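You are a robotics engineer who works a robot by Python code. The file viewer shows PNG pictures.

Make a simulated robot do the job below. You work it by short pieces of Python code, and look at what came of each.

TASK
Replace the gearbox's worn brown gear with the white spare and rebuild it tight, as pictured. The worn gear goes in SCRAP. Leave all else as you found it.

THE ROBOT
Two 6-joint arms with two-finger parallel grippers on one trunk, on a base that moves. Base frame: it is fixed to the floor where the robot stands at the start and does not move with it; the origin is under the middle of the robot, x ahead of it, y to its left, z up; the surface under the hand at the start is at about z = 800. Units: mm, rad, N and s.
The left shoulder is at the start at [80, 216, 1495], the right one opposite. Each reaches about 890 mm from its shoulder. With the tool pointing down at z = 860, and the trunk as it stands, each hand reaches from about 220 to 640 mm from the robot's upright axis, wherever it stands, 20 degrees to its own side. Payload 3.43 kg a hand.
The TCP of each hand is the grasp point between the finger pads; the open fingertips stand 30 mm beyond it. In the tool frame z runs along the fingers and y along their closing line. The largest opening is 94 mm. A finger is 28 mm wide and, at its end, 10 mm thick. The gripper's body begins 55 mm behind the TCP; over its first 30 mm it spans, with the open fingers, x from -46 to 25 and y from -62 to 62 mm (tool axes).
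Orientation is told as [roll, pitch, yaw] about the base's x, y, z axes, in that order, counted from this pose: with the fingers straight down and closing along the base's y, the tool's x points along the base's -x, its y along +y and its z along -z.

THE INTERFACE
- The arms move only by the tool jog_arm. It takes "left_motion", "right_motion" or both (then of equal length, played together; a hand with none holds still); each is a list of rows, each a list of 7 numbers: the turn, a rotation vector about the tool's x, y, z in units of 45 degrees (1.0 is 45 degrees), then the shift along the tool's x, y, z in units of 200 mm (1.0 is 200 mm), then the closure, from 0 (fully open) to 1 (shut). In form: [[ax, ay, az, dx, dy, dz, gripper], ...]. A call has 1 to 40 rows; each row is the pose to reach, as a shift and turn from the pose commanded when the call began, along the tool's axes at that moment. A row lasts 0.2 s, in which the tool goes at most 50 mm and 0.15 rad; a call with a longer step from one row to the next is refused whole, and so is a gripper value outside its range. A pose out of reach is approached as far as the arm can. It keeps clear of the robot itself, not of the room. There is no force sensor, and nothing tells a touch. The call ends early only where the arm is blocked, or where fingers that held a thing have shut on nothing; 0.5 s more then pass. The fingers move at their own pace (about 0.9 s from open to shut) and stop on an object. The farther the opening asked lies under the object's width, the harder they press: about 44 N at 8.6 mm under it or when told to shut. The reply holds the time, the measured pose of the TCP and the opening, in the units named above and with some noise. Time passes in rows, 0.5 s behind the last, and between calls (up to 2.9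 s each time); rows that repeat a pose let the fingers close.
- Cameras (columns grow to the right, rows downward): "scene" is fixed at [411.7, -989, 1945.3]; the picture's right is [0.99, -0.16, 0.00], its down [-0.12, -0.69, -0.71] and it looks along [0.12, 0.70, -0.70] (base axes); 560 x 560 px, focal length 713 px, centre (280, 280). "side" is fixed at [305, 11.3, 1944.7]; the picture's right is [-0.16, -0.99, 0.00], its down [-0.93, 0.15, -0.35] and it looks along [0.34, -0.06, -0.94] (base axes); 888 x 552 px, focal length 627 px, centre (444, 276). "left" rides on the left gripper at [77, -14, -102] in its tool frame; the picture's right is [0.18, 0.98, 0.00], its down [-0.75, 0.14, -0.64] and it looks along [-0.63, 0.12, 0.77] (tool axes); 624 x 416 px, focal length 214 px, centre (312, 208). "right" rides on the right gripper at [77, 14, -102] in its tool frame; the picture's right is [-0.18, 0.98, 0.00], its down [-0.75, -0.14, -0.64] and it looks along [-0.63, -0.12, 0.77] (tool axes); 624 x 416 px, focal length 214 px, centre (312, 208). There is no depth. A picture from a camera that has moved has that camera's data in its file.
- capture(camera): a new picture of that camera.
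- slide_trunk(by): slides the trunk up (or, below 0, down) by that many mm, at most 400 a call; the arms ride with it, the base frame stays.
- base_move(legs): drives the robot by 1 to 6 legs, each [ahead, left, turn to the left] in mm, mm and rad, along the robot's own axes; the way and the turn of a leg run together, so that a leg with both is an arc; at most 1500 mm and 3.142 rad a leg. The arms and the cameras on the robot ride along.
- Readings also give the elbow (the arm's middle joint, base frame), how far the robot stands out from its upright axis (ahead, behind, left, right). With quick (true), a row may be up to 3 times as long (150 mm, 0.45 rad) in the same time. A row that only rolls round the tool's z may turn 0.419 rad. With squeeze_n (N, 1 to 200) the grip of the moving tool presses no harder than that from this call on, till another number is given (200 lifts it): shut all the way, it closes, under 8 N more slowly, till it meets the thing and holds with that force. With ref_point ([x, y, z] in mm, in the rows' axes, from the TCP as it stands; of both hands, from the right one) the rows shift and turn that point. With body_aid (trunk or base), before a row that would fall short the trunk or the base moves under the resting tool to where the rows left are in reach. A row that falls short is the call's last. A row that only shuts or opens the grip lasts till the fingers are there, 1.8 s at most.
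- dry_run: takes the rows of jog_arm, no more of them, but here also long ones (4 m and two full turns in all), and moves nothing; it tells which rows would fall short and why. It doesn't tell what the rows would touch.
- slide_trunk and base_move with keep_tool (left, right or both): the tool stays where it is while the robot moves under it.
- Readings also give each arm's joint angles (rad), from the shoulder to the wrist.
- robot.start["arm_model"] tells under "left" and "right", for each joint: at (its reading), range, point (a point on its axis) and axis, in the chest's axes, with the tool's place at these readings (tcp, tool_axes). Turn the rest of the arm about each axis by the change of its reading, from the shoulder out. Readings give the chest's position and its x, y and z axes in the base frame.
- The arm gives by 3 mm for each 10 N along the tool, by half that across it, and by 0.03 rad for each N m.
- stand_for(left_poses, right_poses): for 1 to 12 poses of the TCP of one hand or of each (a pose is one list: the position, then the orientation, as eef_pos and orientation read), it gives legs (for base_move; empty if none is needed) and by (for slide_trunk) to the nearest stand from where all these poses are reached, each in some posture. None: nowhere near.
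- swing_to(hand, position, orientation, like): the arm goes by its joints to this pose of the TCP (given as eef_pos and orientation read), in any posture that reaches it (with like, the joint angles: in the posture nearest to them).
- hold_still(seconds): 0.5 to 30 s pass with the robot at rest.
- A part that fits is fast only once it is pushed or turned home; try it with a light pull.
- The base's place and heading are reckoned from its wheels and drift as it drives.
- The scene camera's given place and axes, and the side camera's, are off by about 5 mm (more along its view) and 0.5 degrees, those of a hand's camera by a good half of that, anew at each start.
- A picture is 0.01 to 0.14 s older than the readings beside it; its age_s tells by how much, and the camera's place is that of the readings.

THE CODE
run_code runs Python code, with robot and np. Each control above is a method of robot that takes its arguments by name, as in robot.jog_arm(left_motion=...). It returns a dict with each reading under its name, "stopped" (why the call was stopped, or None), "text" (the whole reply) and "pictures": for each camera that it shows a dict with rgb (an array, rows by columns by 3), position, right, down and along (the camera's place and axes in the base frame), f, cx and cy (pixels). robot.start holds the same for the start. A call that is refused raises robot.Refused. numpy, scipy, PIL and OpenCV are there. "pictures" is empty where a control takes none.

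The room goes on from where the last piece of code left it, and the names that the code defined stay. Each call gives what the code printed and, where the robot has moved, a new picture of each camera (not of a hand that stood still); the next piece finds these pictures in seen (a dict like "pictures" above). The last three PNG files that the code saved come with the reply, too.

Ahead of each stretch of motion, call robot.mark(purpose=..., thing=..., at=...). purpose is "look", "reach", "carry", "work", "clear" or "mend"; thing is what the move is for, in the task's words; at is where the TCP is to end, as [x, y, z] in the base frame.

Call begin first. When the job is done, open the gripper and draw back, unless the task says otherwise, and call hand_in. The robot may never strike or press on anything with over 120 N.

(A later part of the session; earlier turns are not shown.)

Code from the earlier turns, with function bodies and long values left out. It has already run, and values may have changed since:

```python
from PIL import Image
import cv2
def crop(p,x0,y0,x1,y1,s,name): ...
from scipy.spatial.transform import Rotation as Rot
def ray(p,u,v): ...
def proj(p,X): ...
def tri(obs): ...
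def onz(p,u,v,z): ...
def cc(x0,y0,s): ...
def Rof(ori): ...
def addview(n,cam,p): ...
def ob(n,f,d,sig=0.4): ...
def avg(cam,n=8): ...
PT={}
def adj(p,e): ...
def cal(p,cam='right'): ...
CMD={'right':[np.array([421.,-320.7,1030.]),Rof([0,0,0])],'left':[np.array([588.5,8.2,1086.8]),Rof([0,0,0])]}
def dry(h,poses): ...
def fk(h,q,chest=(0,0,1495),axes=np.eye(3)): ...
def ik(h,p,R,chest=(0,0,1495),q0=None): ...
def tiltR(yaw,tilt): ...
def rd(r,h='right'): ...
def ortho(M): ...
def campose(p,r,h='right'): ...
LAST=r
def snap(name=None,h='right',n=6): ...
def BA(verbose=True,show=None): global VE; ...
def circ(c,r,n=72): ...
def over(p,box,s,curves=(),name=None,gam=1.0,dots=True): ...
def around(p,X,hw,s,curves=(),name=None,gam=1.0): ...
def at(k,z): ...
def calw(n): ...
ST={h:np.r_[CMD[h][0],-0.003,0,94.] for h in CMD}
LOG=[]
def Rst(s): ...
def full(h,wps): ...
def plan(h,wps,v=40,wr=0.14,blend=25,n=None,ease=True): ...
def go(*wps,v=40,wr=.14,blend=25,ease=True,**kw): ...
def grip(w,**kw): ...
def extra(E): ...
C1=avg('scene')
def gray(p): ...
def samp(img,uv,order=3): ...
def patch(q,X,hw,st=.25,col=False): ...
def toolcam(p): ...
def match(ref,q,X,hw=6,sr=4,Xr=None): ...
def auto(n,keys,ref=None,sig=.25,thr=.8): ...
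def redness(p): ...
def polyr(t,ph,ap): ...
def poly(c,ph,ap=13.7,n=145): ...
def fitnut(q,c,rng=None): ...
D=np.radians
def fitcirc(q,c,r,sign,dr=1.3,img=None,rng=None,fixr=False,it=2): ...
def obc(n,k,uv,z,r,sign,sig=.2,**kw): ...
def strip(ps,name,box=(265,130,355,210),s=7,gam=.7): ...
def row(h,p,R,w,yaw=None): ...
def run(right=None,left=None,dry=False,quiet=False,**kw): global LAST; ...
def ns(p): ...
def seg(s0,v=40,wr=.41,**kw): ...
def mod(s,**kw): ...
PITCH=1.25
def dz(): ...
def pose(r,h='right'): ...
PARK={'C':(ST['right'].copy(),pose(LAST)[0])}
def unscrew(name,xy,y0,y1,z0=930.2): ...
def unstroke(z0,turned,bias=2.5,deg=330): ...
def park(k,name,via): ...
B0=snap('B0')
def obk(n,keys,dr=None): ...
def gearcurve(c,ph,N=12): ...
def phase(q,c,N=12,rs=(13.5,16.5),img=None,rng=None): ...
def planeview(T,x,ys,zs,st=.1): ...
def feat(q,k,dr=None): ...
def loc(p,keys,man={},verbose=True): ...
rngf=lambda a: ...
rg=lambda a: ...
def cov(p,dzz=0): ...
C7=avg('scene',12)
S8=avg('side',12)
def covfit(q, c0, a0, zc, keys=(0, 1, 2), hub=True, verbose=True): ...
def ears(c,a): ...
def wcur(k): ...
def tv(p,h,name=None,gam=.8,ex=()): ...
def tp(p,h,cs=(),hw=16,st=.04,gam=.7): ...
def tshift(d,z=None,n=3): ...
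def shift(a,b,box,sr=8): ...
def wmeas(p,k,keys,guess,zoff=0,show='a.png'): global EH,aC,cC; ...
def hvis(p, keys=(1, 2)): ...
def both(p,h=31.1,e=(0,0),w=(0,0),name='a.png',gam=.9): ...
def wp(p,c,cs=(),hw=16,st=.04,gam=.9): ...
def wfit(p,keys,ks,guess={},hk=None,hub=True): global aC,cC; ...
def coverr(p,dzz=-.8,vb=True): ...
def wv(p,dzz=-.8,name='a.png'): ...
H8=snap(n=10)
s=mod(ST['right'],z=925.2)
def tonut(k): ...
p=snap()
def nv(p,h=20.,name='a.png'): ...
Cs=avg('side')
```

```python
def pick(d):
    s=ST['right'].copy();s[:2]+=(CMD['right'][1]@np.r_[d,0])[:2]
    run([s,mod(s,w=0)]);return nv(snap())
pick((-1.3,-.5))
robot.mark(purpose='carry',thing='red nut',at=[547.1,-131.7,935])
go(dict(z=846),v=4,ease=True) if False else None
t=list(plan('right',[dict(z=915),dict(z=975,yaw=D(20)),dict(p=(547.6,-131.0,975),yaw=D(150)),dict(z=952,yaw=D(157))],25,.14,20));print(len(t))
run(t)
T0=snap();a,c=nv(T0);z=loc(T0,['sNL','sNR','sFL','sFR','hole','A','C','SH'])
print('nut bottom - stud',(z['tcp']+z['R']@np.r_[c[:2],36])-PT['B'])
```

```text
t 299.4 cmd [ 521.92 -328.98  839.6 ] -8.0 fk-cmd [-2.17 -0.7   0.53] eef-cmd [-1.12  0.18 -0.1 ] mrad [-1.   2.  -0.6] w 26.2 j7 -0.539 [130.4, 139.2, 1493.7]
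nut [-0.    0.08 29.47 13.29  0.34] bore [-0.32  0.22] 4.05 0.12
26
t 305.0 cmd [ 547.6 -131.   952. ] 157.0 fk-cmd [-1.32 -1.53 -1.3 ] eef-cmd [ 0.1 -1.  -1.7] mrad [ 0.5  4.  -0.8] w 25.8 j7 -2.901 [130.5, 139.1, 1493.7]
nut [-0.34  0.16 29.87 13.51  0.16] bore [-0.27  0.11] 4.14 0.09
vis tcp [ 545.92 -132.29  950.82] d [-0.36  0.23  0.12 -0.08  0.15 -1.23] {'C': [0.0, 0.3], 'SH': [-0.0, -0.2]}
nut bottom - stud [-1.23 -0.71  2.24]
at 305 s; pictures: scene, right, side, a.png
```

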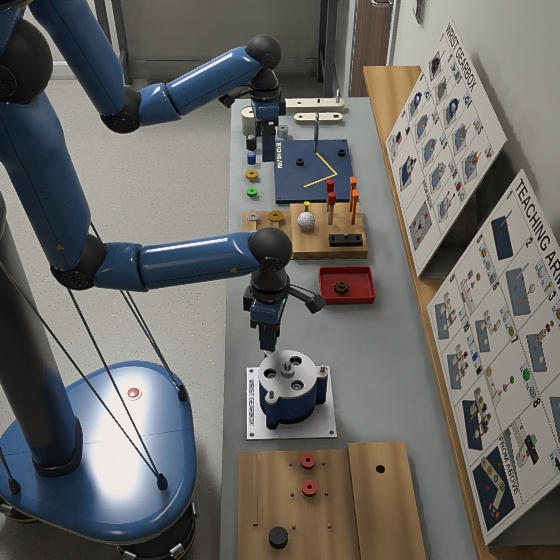

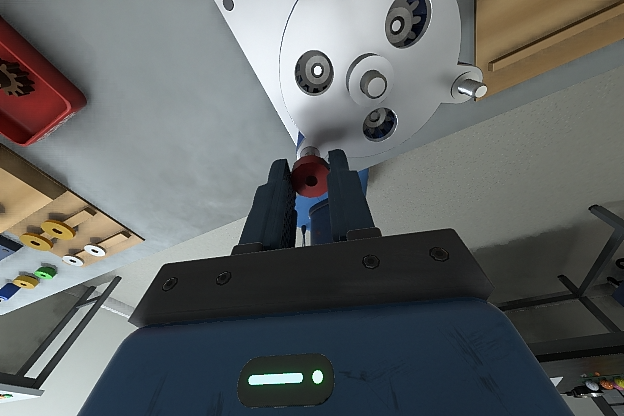

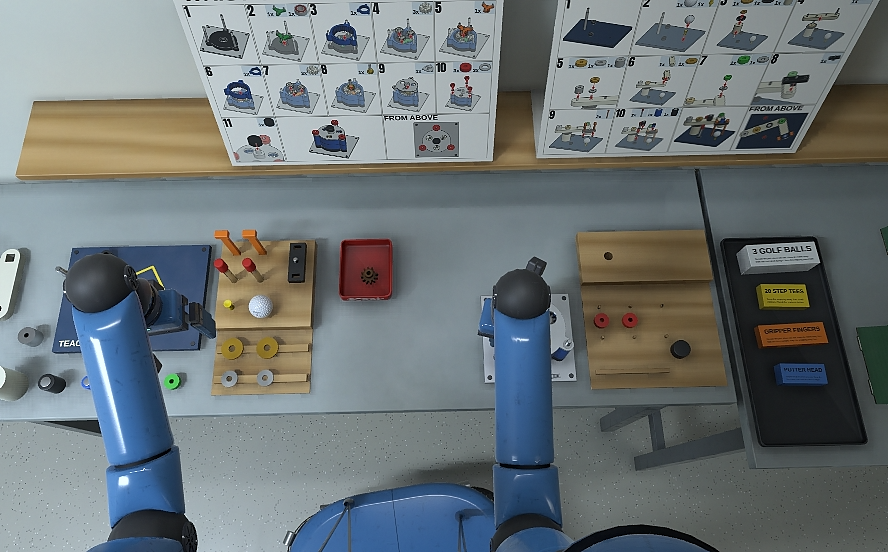

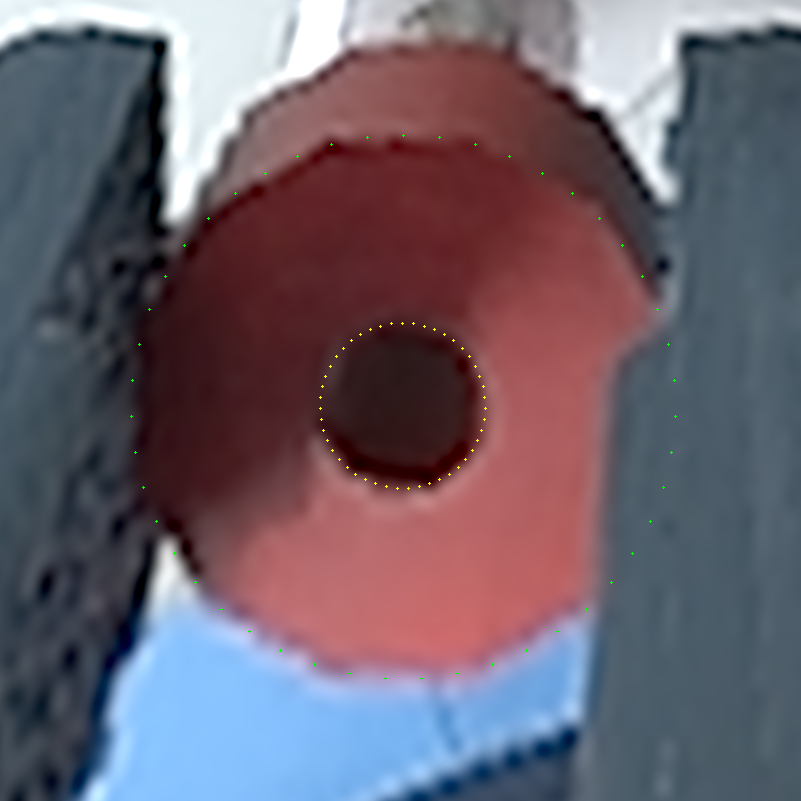

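```python
KEYS=['sNL','sNR','sFL','sFR','hole','A','B','C','SH']
def nerr(k,keys=None,name=None):
    p=snap();a,c=nv(p,name=name);z=loc(p,[x for x in (keys or KEYS) if x!=k]);e=(z['tcp']+z['R']@np.r_[c[:2],36])-PT[k];print('nut bottom - stud',e);return e
go(dict(p=(548.5,-130.5,950.5)),v=2);e=nerr('B')
if np.hypot(*e[:2])<.9:
    go(dict(z=943),v=2.5);nerr('B',name='a.png')
```

```text
t 305.7 cmd [ 548.5 -130.5  950.5] 157.0 fk-cmd [-1.95 -0.68 -0.44] eef-cmd [ 0.3 -0.2 -0.2] mrad [ 0.5  4.  -0.8] w 25.8 j7 -2.897 [130.5, 139.3, 1493.7]
nut [-0.29  0.07 29.73 13.53  0.18] bore [-0.32  0.12] 4.13 0.1
vis tcp [ 546.82 -131.15  950.26] d [ 0.28  0.03  0.2  -0.14  0.03  0.14] {'C': [0.1, 0.0], 'SH': [-0.1, -0.0]}
nut bottom - stud [-0.37  0.44  1.69]
t 307.1 cmd [ 548.5 -130.5  943. ] 157.0 fk-cmd [-1.55 -0.75  0.36] eef-cmd [-0.7  0.  -0.4] mrad [ 0.5  4.  -0.8] w 25.8 j7 -2.897 [130.3, 139.3, 1493.7]
nut [-0.31  0.15 29.04 13.52  0.19] bore [-0.26  0.14] 4.15 0.05
vis tcp [ 546.85 -131.56  943.76] d [-0.1  -0.31  0.4  -0.24  0.07  0.01] {'C': [0.1, 0.0], 'SH': [-0.1, -0.0]}
nut bottom - stud [-0.29 -0.01 -4.81]
at 307 s; pictures: scene, right, side, a.png
```

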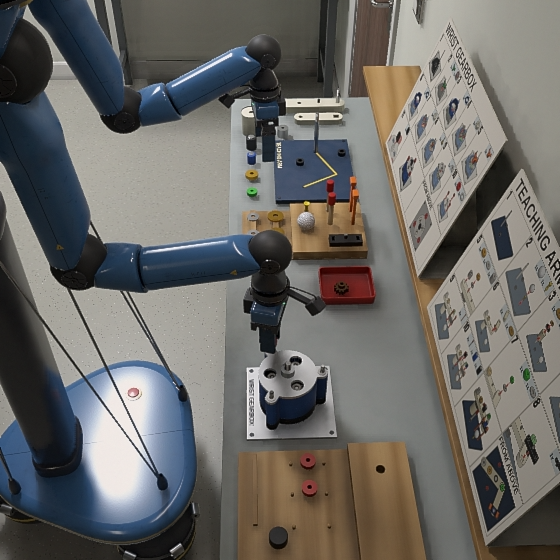

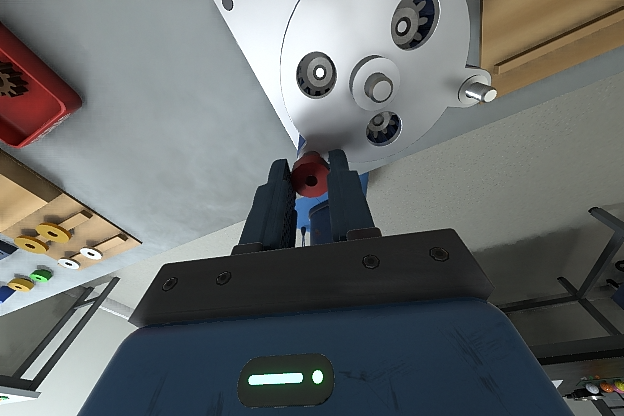

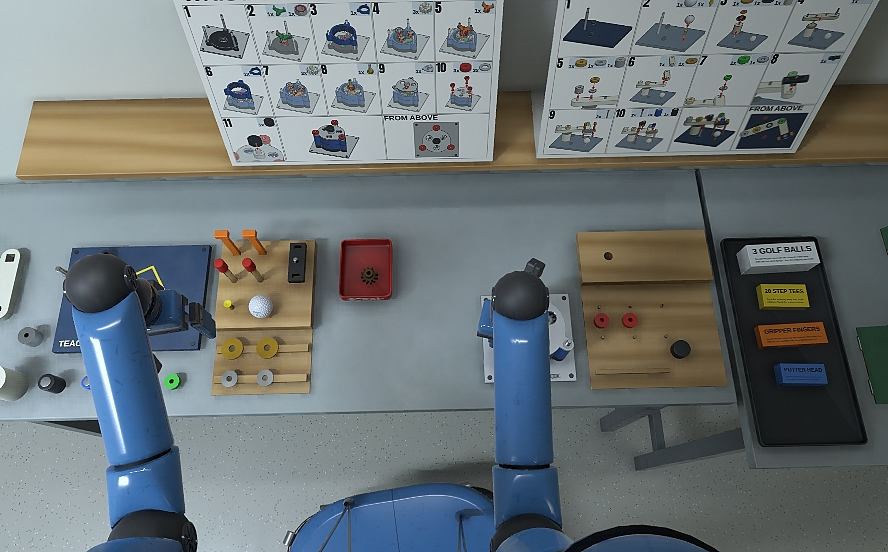

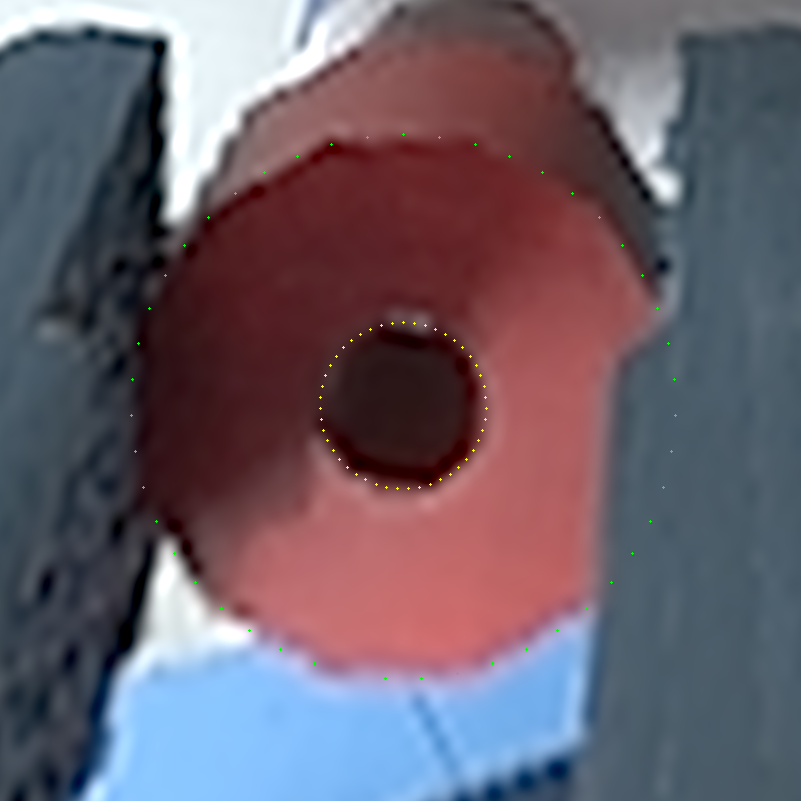

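```python
go(dict(p=(547.9,-130.9,933.5)),v=4);nerr('B')
robot.mark(purpose='work',thing='red nut',at=[547.6,-131,930.5])
s=ST['right'].copy();run(seg(s,yaw=D(-173),z=933.5-PITCH*330/360));nerr('B',name='a.png')
```

```text
t 308.2 cmd [ 547.9 -130.9  933.5] 157.0 fk-cmd [-0.56 -0.41  2.14] eef-cmd [-0.5  0.4  2.4] mrad [-0.1  0.1 -0.8] w 25.8 j7 -2.897 [128.9, 140.0, 1495.4]
nut [-0.2   0.18 29.13 13.47  0.21] bore [-0.09  0.14] 4.16 0.1
vis tcp [ 547.03 -131.43  936.15] d [-0.31 -0.12  0.51 -0.27  0.06  0.18] {'C': [0.1, 0.0], 'SH': [-0.1, 0.0]}
nut bottom - stud [  0.18   0.02 -12.42]
t 312.0 cmd [ 547.9  -130.9   932.35] -173.0 fk-cmd [ 0.24 -0.87  2.95] eef-cmd [0.6  0.1  1.25] mrad [ 3.8 -6.7  6.4] w 25.8 j7 2.852 [129.0, 140.4, 1495.3]
nut [-0.09  0.07  0.15 13.44  0.15] bore [-0.25  0.06] 4.08 0.13
vis tcp [ 547.22 -131.49  934.81] d [-0.92  0.29 -0.5  -0.25  0.81  5.44] {'sNL': [0.4, 0.6], 'C': [0.3, -0.2], 'SH': [-0.5, -0.0]}
nut bottom - stud [  0.48   0.12 -13.77]
at 312 s; pictures: scene, right, side, a.png
```

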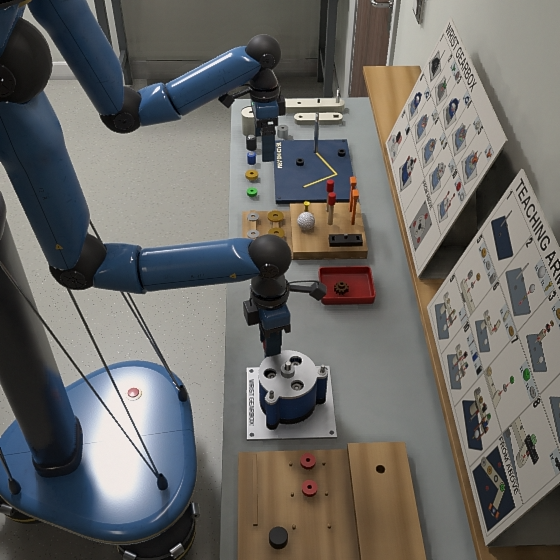

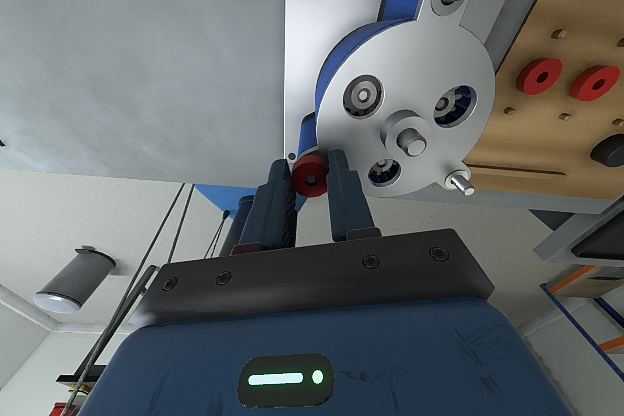

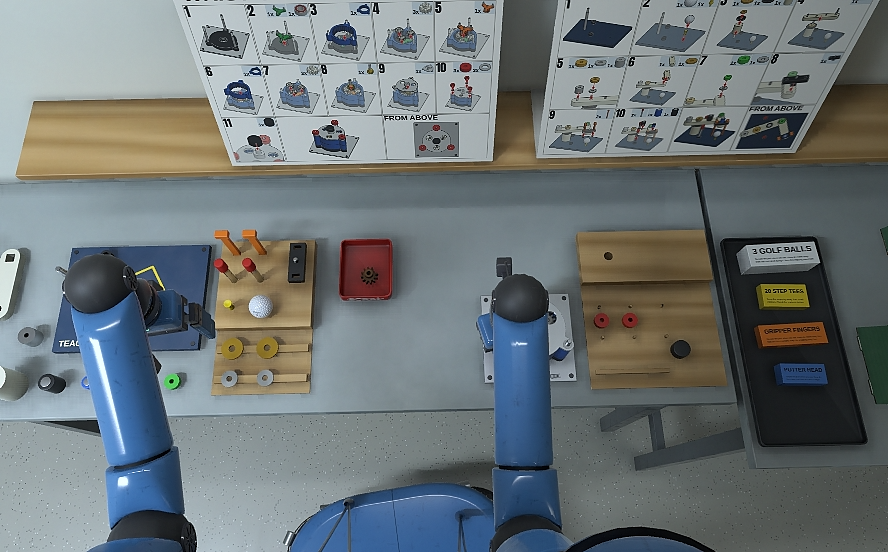

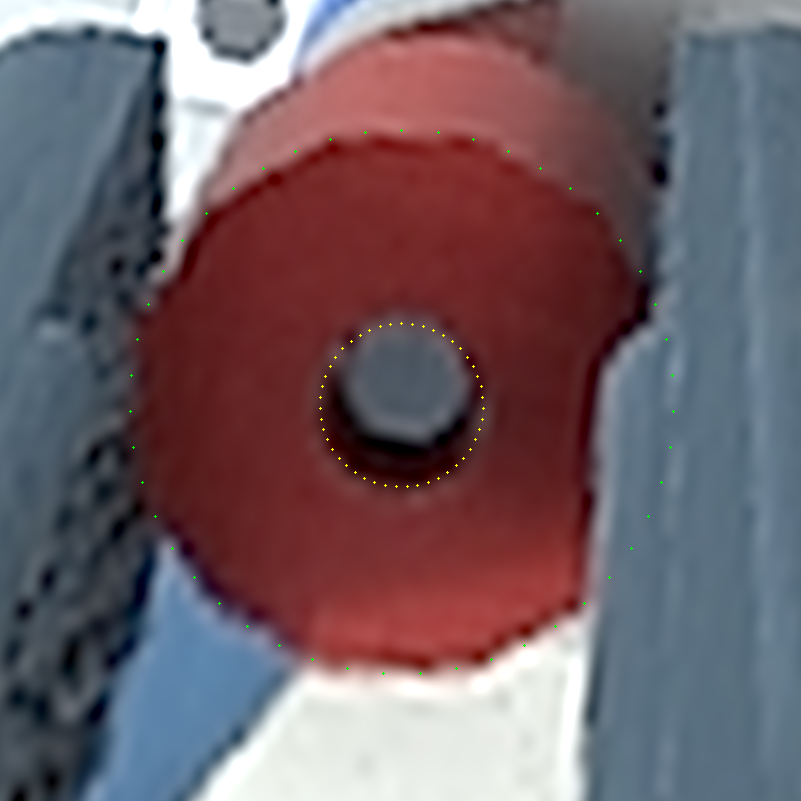

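```python
def zt(turned): return 930.3+PITCH*max(0,1440-turned)/360
def stroke(turned,xy,y1,deg=330,push=.7):
    s=ST['right'];z=zt(turned)
    t=[mod(s,x=xy[0],y=xy[1],z=z)];t.append(mod(t[-1],w=36));t+=seg(t[-1],yaw=D(y1));t.append(mod(t[-1],w=0))
    t+=seg(t[-1],yaw=D(y1-deg),z=zt(turned+deg)-push);run(t);return turned+deg
turned=330;ps=[]
for i in range(2):
    turned=stroke(turned,(547.3,-131.3),157);nerr('B');ps.append(snap())
Image.fromarray(np.hstack([tp(p,20,hw=20,st=.05) for p in ps])).save('a.png')
```

```text
t 320.7 cmd [ 547.3  -131.3   932.31] -173.0 fk-cmd [-0.23 -0.22  1.03] eef-cmd [ 0.2   1.3  -0.71] mrad [ 1.2 -4.2 -2. ] w 25.8 j7 2.862 [130.4, 138.5, 1494.3]
nut [-0.23 -0.06 29.78 13.56  0.14] bore [-0.44 -0.06] 3.91 0.19
vis tcp [ 546.76 -131.53  932.66] d [-0.31 -0.01 -0.68 -0.29  0.73 10.18] {'sNL': [0.5, 0.5], 'C': [0.3, -0.3], 'SH': [-0.5, -0.0]}
nut bottom - stud [ -0.27   0.07 -15.92]
t 330.0 cmd [ 547.3  -131.3   931.16] -173.0 fk-cmd [-1.01 -0.79  0.63] eef-cmd [-2.   -0.4   0.14] mrad [ 2.3  2.7 -4. ] w 25.8 j7 2.862 [129.3, 139.1, 1494.7]
nut [ 1.02 -0.09 29.   13.5   0.18] bore [ 0.64 -0.12] 3.97 0.15
vis tcp [ 545.78 -131.85  931.44] d [-0.51  0.23 -0.35 -0.38  0.64  8.83] {'sNL': [0.4, 0.4], 'C': [0.4, -0.3], 'SH': [-0.7, 0.0]}
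nut bottom - stud [ -0.43  -0.02 -17.14]
at 330 s; pictures: scene, right, side, a.png
```

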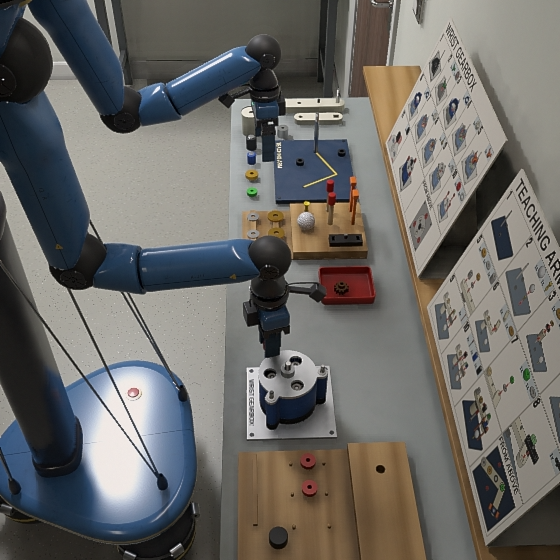

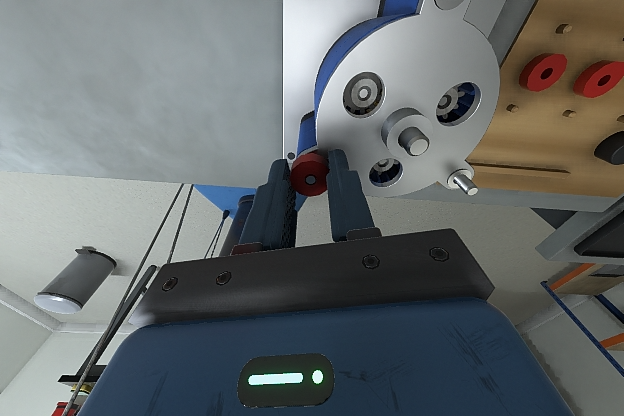

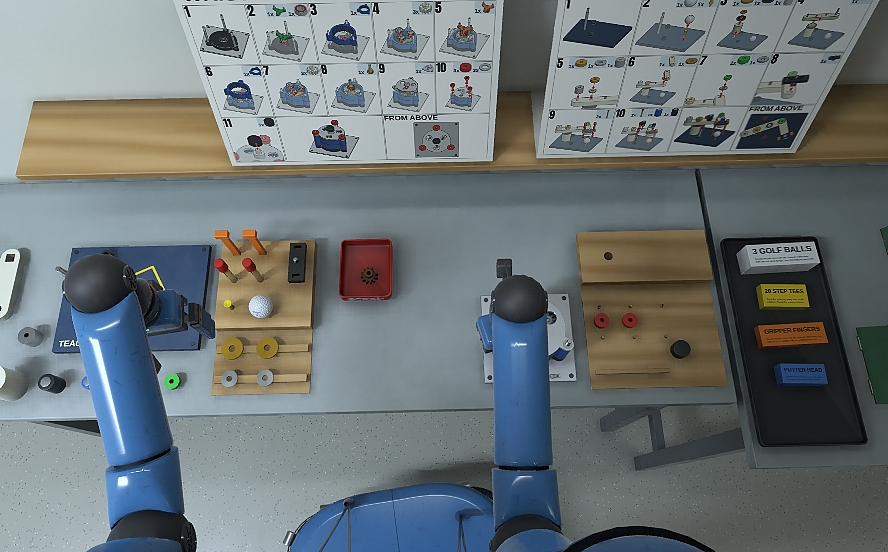

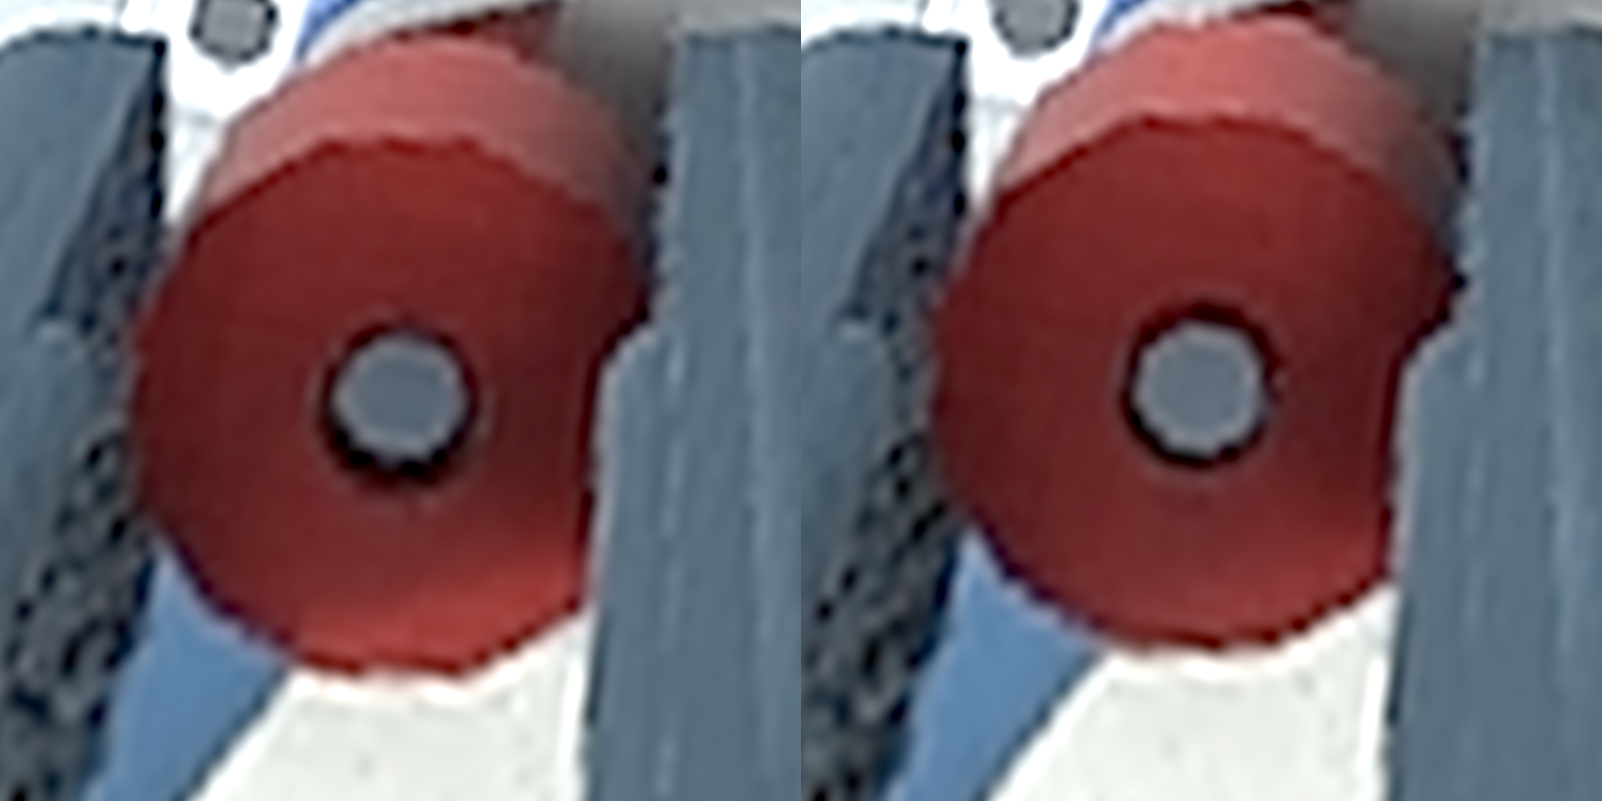

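```python
turned=stroke(turned,(547.5,-131.2),157);nerr('B');T4=snap()
print(B0['tcp'],np.degrees(np.arctan2(-B0['R'][1,0],-B0['R'][0,0])))
Image.fromarray(np.hstack([tp(T4,20,hw=20,st=.05),tp(B0,B0['tcp'][2]-911.1,hw=20,st=.05)])).save('a.png')
```

```text
t 338.9 cmd [ 547.5  -131.2   930.02] -173.0 fk-cmd [-1.07  0.06  1.04] eef-cmd [0.8  0.9  1.08] mrad [-0.8 -3.9 -6.2] w 25.8 j7 2.868 [131.0, 140.5, 1494.9]
nut [-0.46 -0.08 29.75 13.46  0.18] bore [-1.55 -0.24] 3.34 0.16
vis tcp [ 546.46 -132.02  931.01] d [ 0.03 -0.88 -0.05 -0.16 -0.01  0.09] {'sNL': [0.1, -0.0]}
nut bottom - stud [ -1.67  -0.44 -17.57]
[ 546.45 -132.52  945.16] -173.24305638211416
at 339 s; pictures: scene, side, a.png
```

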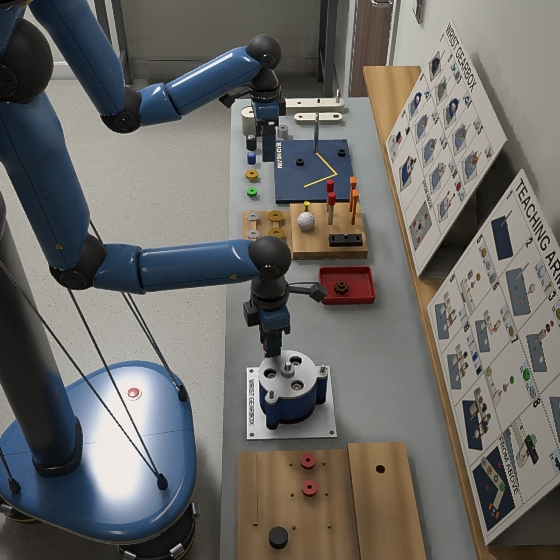

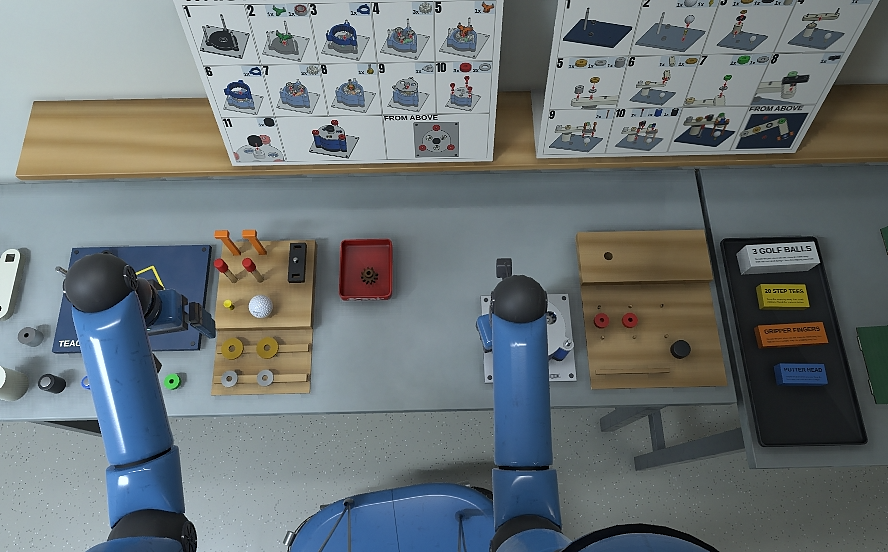

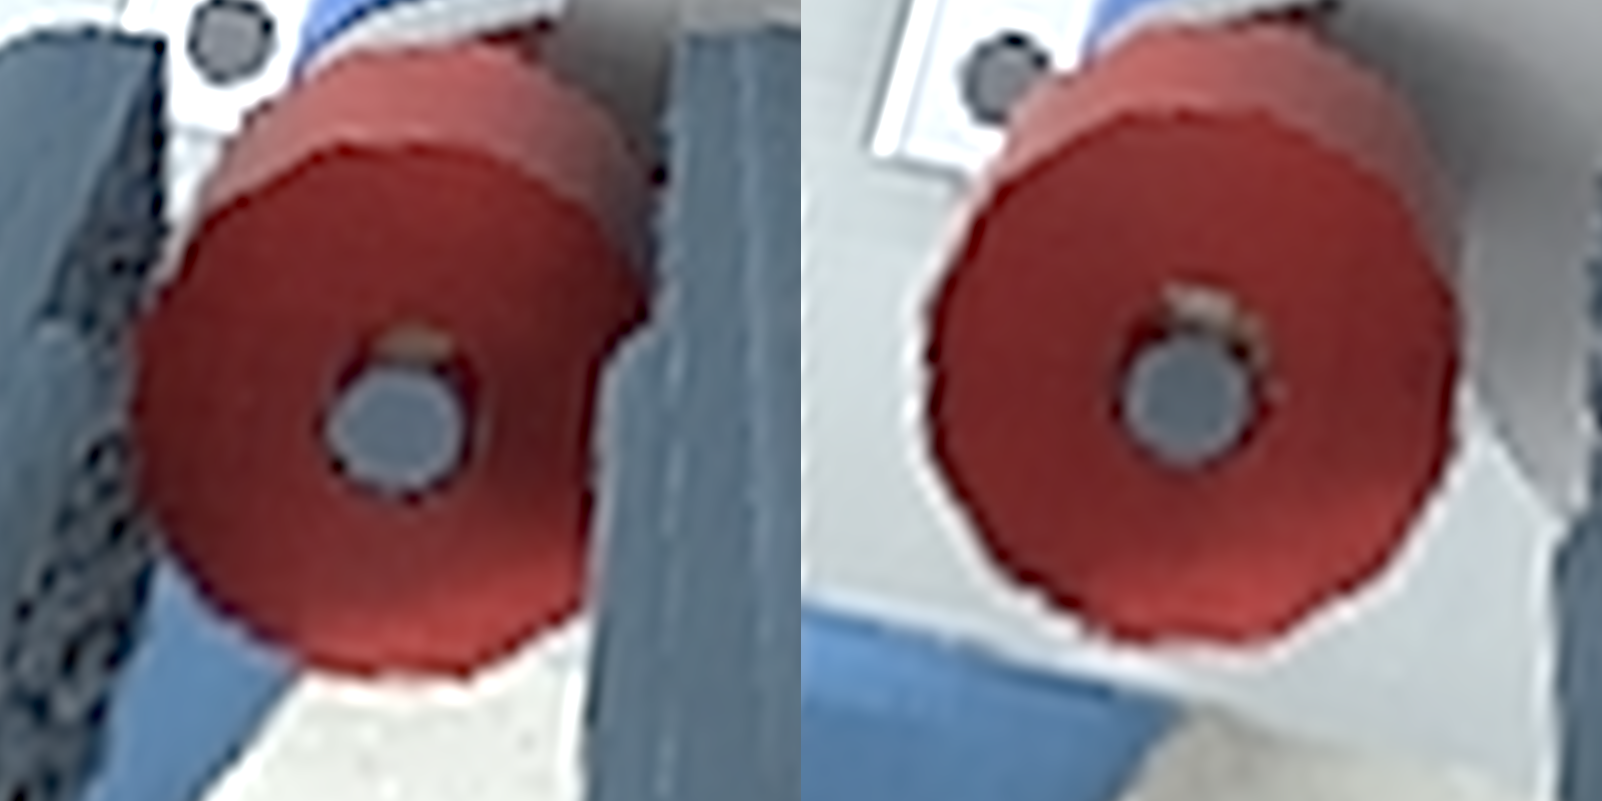

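```python
def state():
    p=snap(n=4);a=fitnut(toolcam(p),np.array([0,0,20.]));lag=(1e3*Rot.from_matrix(LOG[-1][3]@CMD['right'][1].T).as_rotvec())[2]
    ph=(a[2]+15)%30-15;w=LAST['right_gripper_width'];print('   phase',round(ph,1),'lag',round(lag,1),'w',w,a[:2]);return ph,lag,w,p
def regrip(turned,y1,deg):
    s=ST['right'];t=[mod(s,z=zt(turned),w=36)];t+=seg(t[-1],yaw=D(y1));t.append(mod(t[-1],w=0));t+=seg(t[-1],yaw=D(y1-deg),z=zt(turned+deg)-.3,wr=.3);run(t);return turned+deg
turned=regrip(turned,37,45);ph,lag,w,p=state()
while abs(ph)<3 and lag<14 and w<26.3 and turned<1520:
    run(seg(ST['right'],yaw=ST['right'][3]-D(20),wr=.25));turned+=20;print('turned',turned);ph,lag,w,p=state()
Image.fromarray(tp(p,20,hw=20,st=.05)).save('a.png')
```

```text
t 344.3 cmd [ 547.5  -131.2   930.26] -8.0 fk-cmd [-1.5  -0.22 -0.12] eef-cmd [ 0.1  -0.1   0.04] mrad [ 2.   0.7 -3.8] w 25.8 j7 -0.016 [129.9, 139.7, 1494.7]
   phase 0.2 lag -3.8 w 25.8 [-1.31 -0.12]
t 345.4 cmd [ 547.5  -131.2   930.26] -28.0 fk-cmd [-2.39  0.15 -0.48] eef-cmd [ 0.2   0.2  -0.06] mrad [3.1 1.6 1.4] w 25.8 j7 0.328 [131.2, 138.4, 1495.1]
turned 1385
   phase 0.1 lag 1.4 w 25.8 [-1.51 -0.4 ]
t 346.4 cmd [ 547.5  -131.2   930.26] -48.0 fk-cmd [-1.47  0.02 -0.12] eef-cmd [ 0.3   0.4  -0.16] mrad [2.9 0.6 1.5] w 25.8 j7 0.677 [131.0, 138.4, 1495.1]
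turned 1405
   phase -0.8 lag 1.5 w 25.8 [-1.37 -0.16]
t 347.5 cmd [ 547.5  -131.2   930.26] -68.0 fk-cmd [-1.35  0.72 -0.12] eef-cmd [-0.4   1.4  -1.56] mrad [2.9 0.6 3.5] w 25.8 j7 1.026 [131.1, 138.2, 1495.1]
turned 1425
   phase -0.4 lag 3.5 w 25.8 [-1.39 -0.08]
t 348.6 cmd [ 547.5  -131.2   930.26] -88.0 fk-cmd [-1.48 -0.22 -0.75] eef-cmd [-0.1   1.4  -1.66] mrad [4.9 0.2 2.8] w 25.8 j7 1.372 [131.1, 138.8, 1495.1]
turned 1445
   phase -0.7 lag 2.8 w 25.8 [-1.3   0.06]
t 349.7 cmd [ 547.5  -131.2   930.26] -108.0 fk-cmd [-1.5   0.21 -0.8 ] eef-cmd [ 0.1   1.2  -1.66] mrad [ 6.4 -3.1 14.2] w 26.3 j7 1.71 [131.2, 138.7, 1495.2]
turned 1465
   phase -1.3 lag 14.2 w 26.3 [-1.22  0.03]
at 350 s; pictures: scene, right, side, a.png
```

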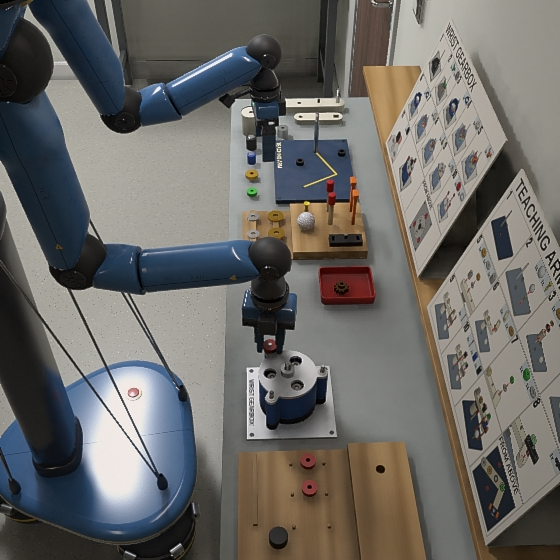

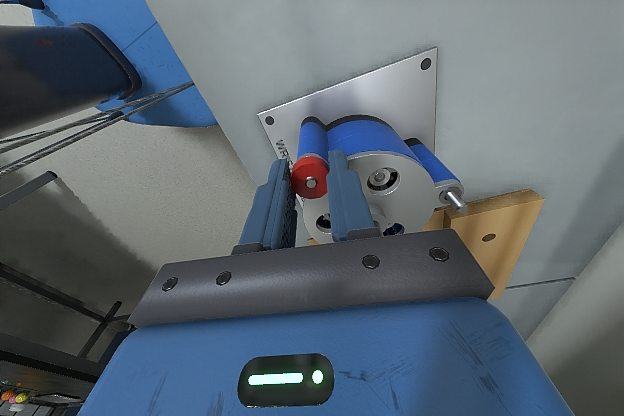

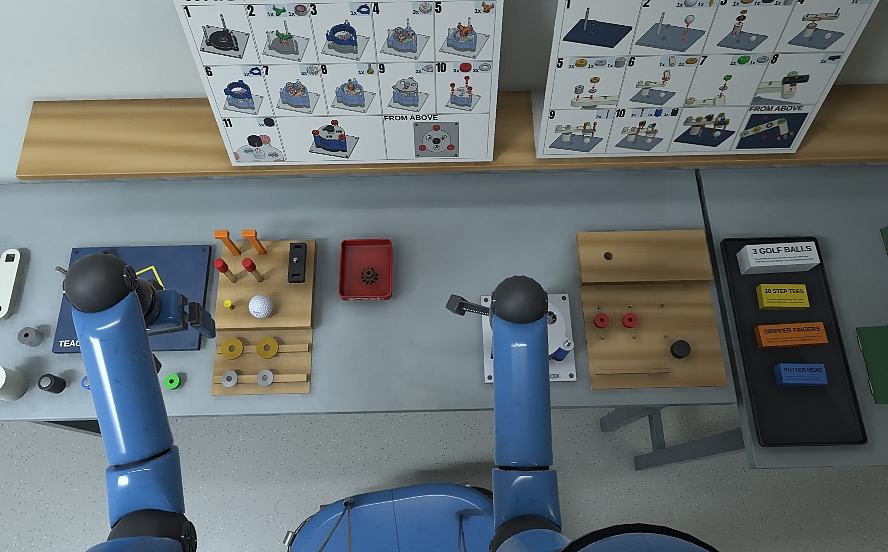

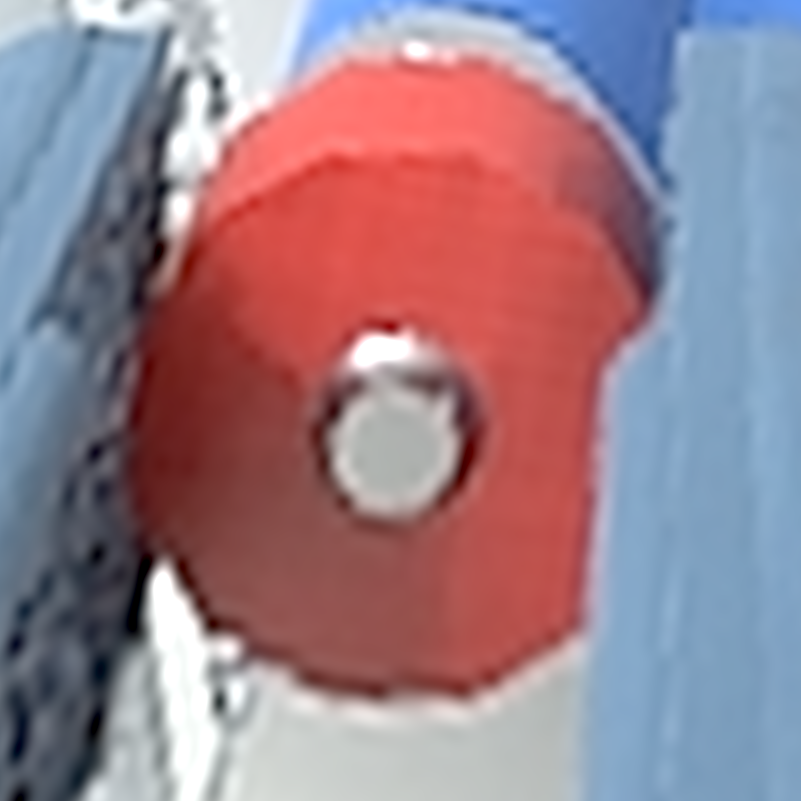

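```python
run(seg(ST['right'],yaw=ST['right'][3]-D(12),wr=.12));turned+=12;print('turned',turned);ph,lag,w,p=state()
Image.fromarray(tp(p,20,hw=20,st=.05)).save('a.png');loc(p,['sFL','sFR','A','hole']);
```

```text
t 350.7 cmd [ 547.5  -131.2   930.26] -120.0 fk-cmd [-1.36 -0.23 -0.48] eef-cmd [ 1.    1.1  -2.06] mrad [ 4.2 -3.7 15.3] w 26.4 j7 1.918 [131.3, 138.1, 1495.1]
turned 1477
   phase -3.4 lag 15.3 w 26.4 [-0.77 -0.1 ]
vis tcp [ 546.58 -130.7   930.  ] d [ 0.44  0.72  0.22 -0.18 -1.6  12.2 ] {'sFL': [0.1, -0.1], 'A': [-0.3, 0.2], 'hole': [0.6, -0.2]}
at 351 s; pictures: scene, right, side, a.png
```

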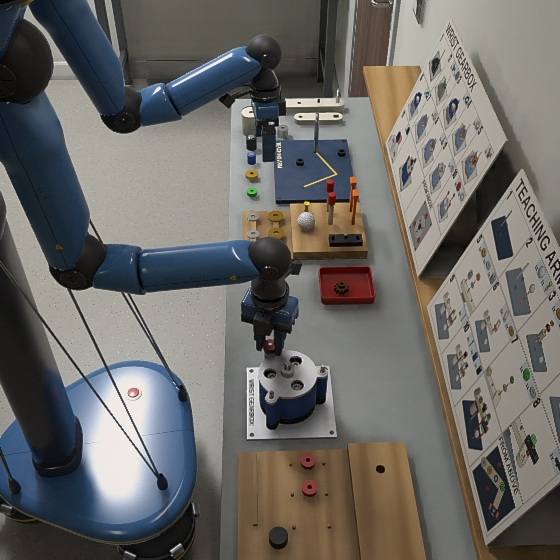

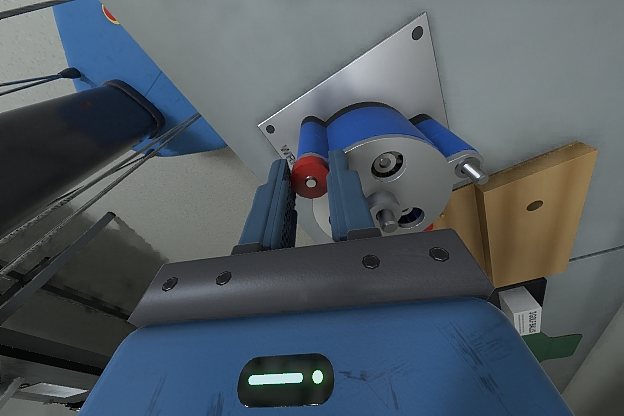

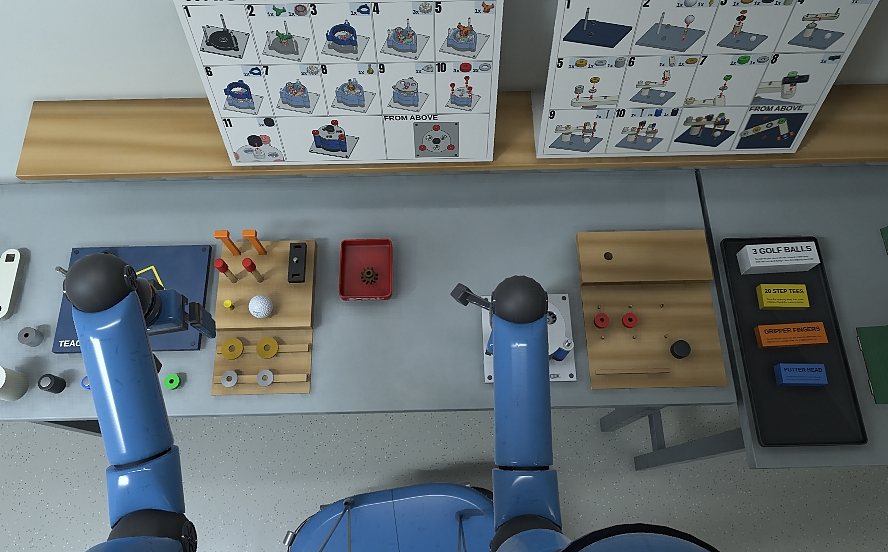

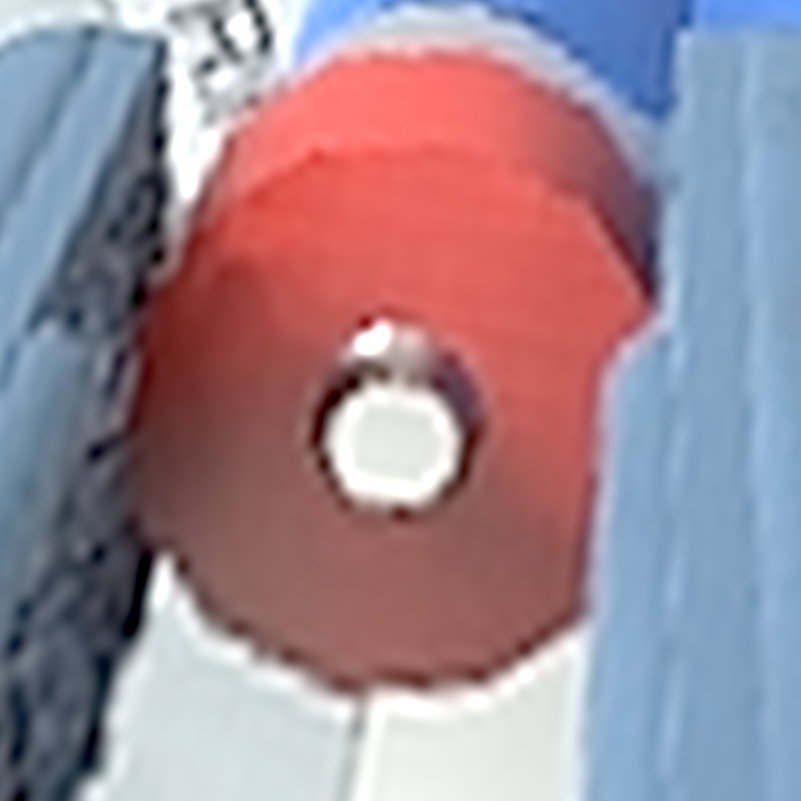

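```python
def gbshift(ref=None):
    A_=gray(avg('scene'));B_=gray(ref or S8);out=[]
    for (x0,y0) in [(243,424),(324,424),(326,364)]:
        a=cv2.resize(A_[y0-4:y0+22,x0-4:x0+22].astype(np.float32),None,fx=8,fy=8,interpolation=cv2.INTER_CUBIC);b=cv2.resize(B_[y0:y0+18,x0:x0+18].astype(np.float32),None,fx=8,fy=8,interpolation=cv2.INTER_CUBIC)
        m=cv2.matchTemplate(a,b,cv2.TM_CCOEFF_NORMED);_,v,_,l=cv2.minMaxLoc(m);out.append((l[0]/8-4,l[1]/8-4,round(v,2)))
    print('plate corner shifts px',out);return out
o=gbshift()
if max(abs(x) for c in o for x in c[:2])<.6:
    run(seg(ST['right'],yaw=ST['right'][3]-D(12),wr=.12));turned+=12;print('turned',turned);ph,lag,w,p=state()
    Image.fromarray(tp(p,20,hw=20,st=.05)).save('a.png');loc(p,['sFL','sFR','A','hole']);gbshift()
```

```text
plate corner shifts px [(-0.875, -2.625, 0.1), (2.125, -4.0, 0.13), (1.625, 4.0, 0.4)]
at 351 s; pictures: none, as the robot has not moved
```

```python
print(S8['rgb'].shape,C7['rgb'].shape,C1['rgb'].shape)
o=gbshift(C7);gbshift(C1)
if max(abs(x) for c in o for x in c[:2])<.6:
    run(seg(ST['right'],yaw=ST['right'][3]-D(12),wr=.12));turned+=12;print('turned',turned);ph,lag,w,p=state()
    Image.fromarray(tp(p,20,hw=20,st=.05)).save('a.png');loc(p,['sFL','sFR','A','hole']);gbshift(C7)
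```

```text
(552, 888, 3) (560, 560, 3) (560, 560, 3)
plate corner shifts px [(0.0, 0.0, 1.0), (0.0, 0.0, 1.0), (0.125, 0.0, 0.89)]
plate corner shifts px [(0.0, 0.0, 1.0), (0.0, 0.0, 1.0), (-0.625, 4.0, 0.58)]
t 351.7 cmd [ 547.5  -131.2   930.26] -132.0 fk-cmd [-0.89 -1.41 -0.71] eef-cmd [ 0.4  -0.1  -1.46] mrad [ 3.   0.5 16.5] w 26.5 j7 2.124 [130.2, 139.8, 1494.6]
turned 1489
   phase -8.4 lag 16.5 w 26.5 [ 0.2  -0.18]
vis tcp [ 548.24 -131.9   929.39] d [ 1.63  0.71 -0.16  0.26 -0.09  1.49] {'hole': [0.0, -0.1]}
plate corner shifts px [(0.0, 0.0, 1.0), (0.0, 0.0, 1.0), (0.0, 0.0, 0.89)]
at 352 s; pictures: scene, right, side, a.png
```

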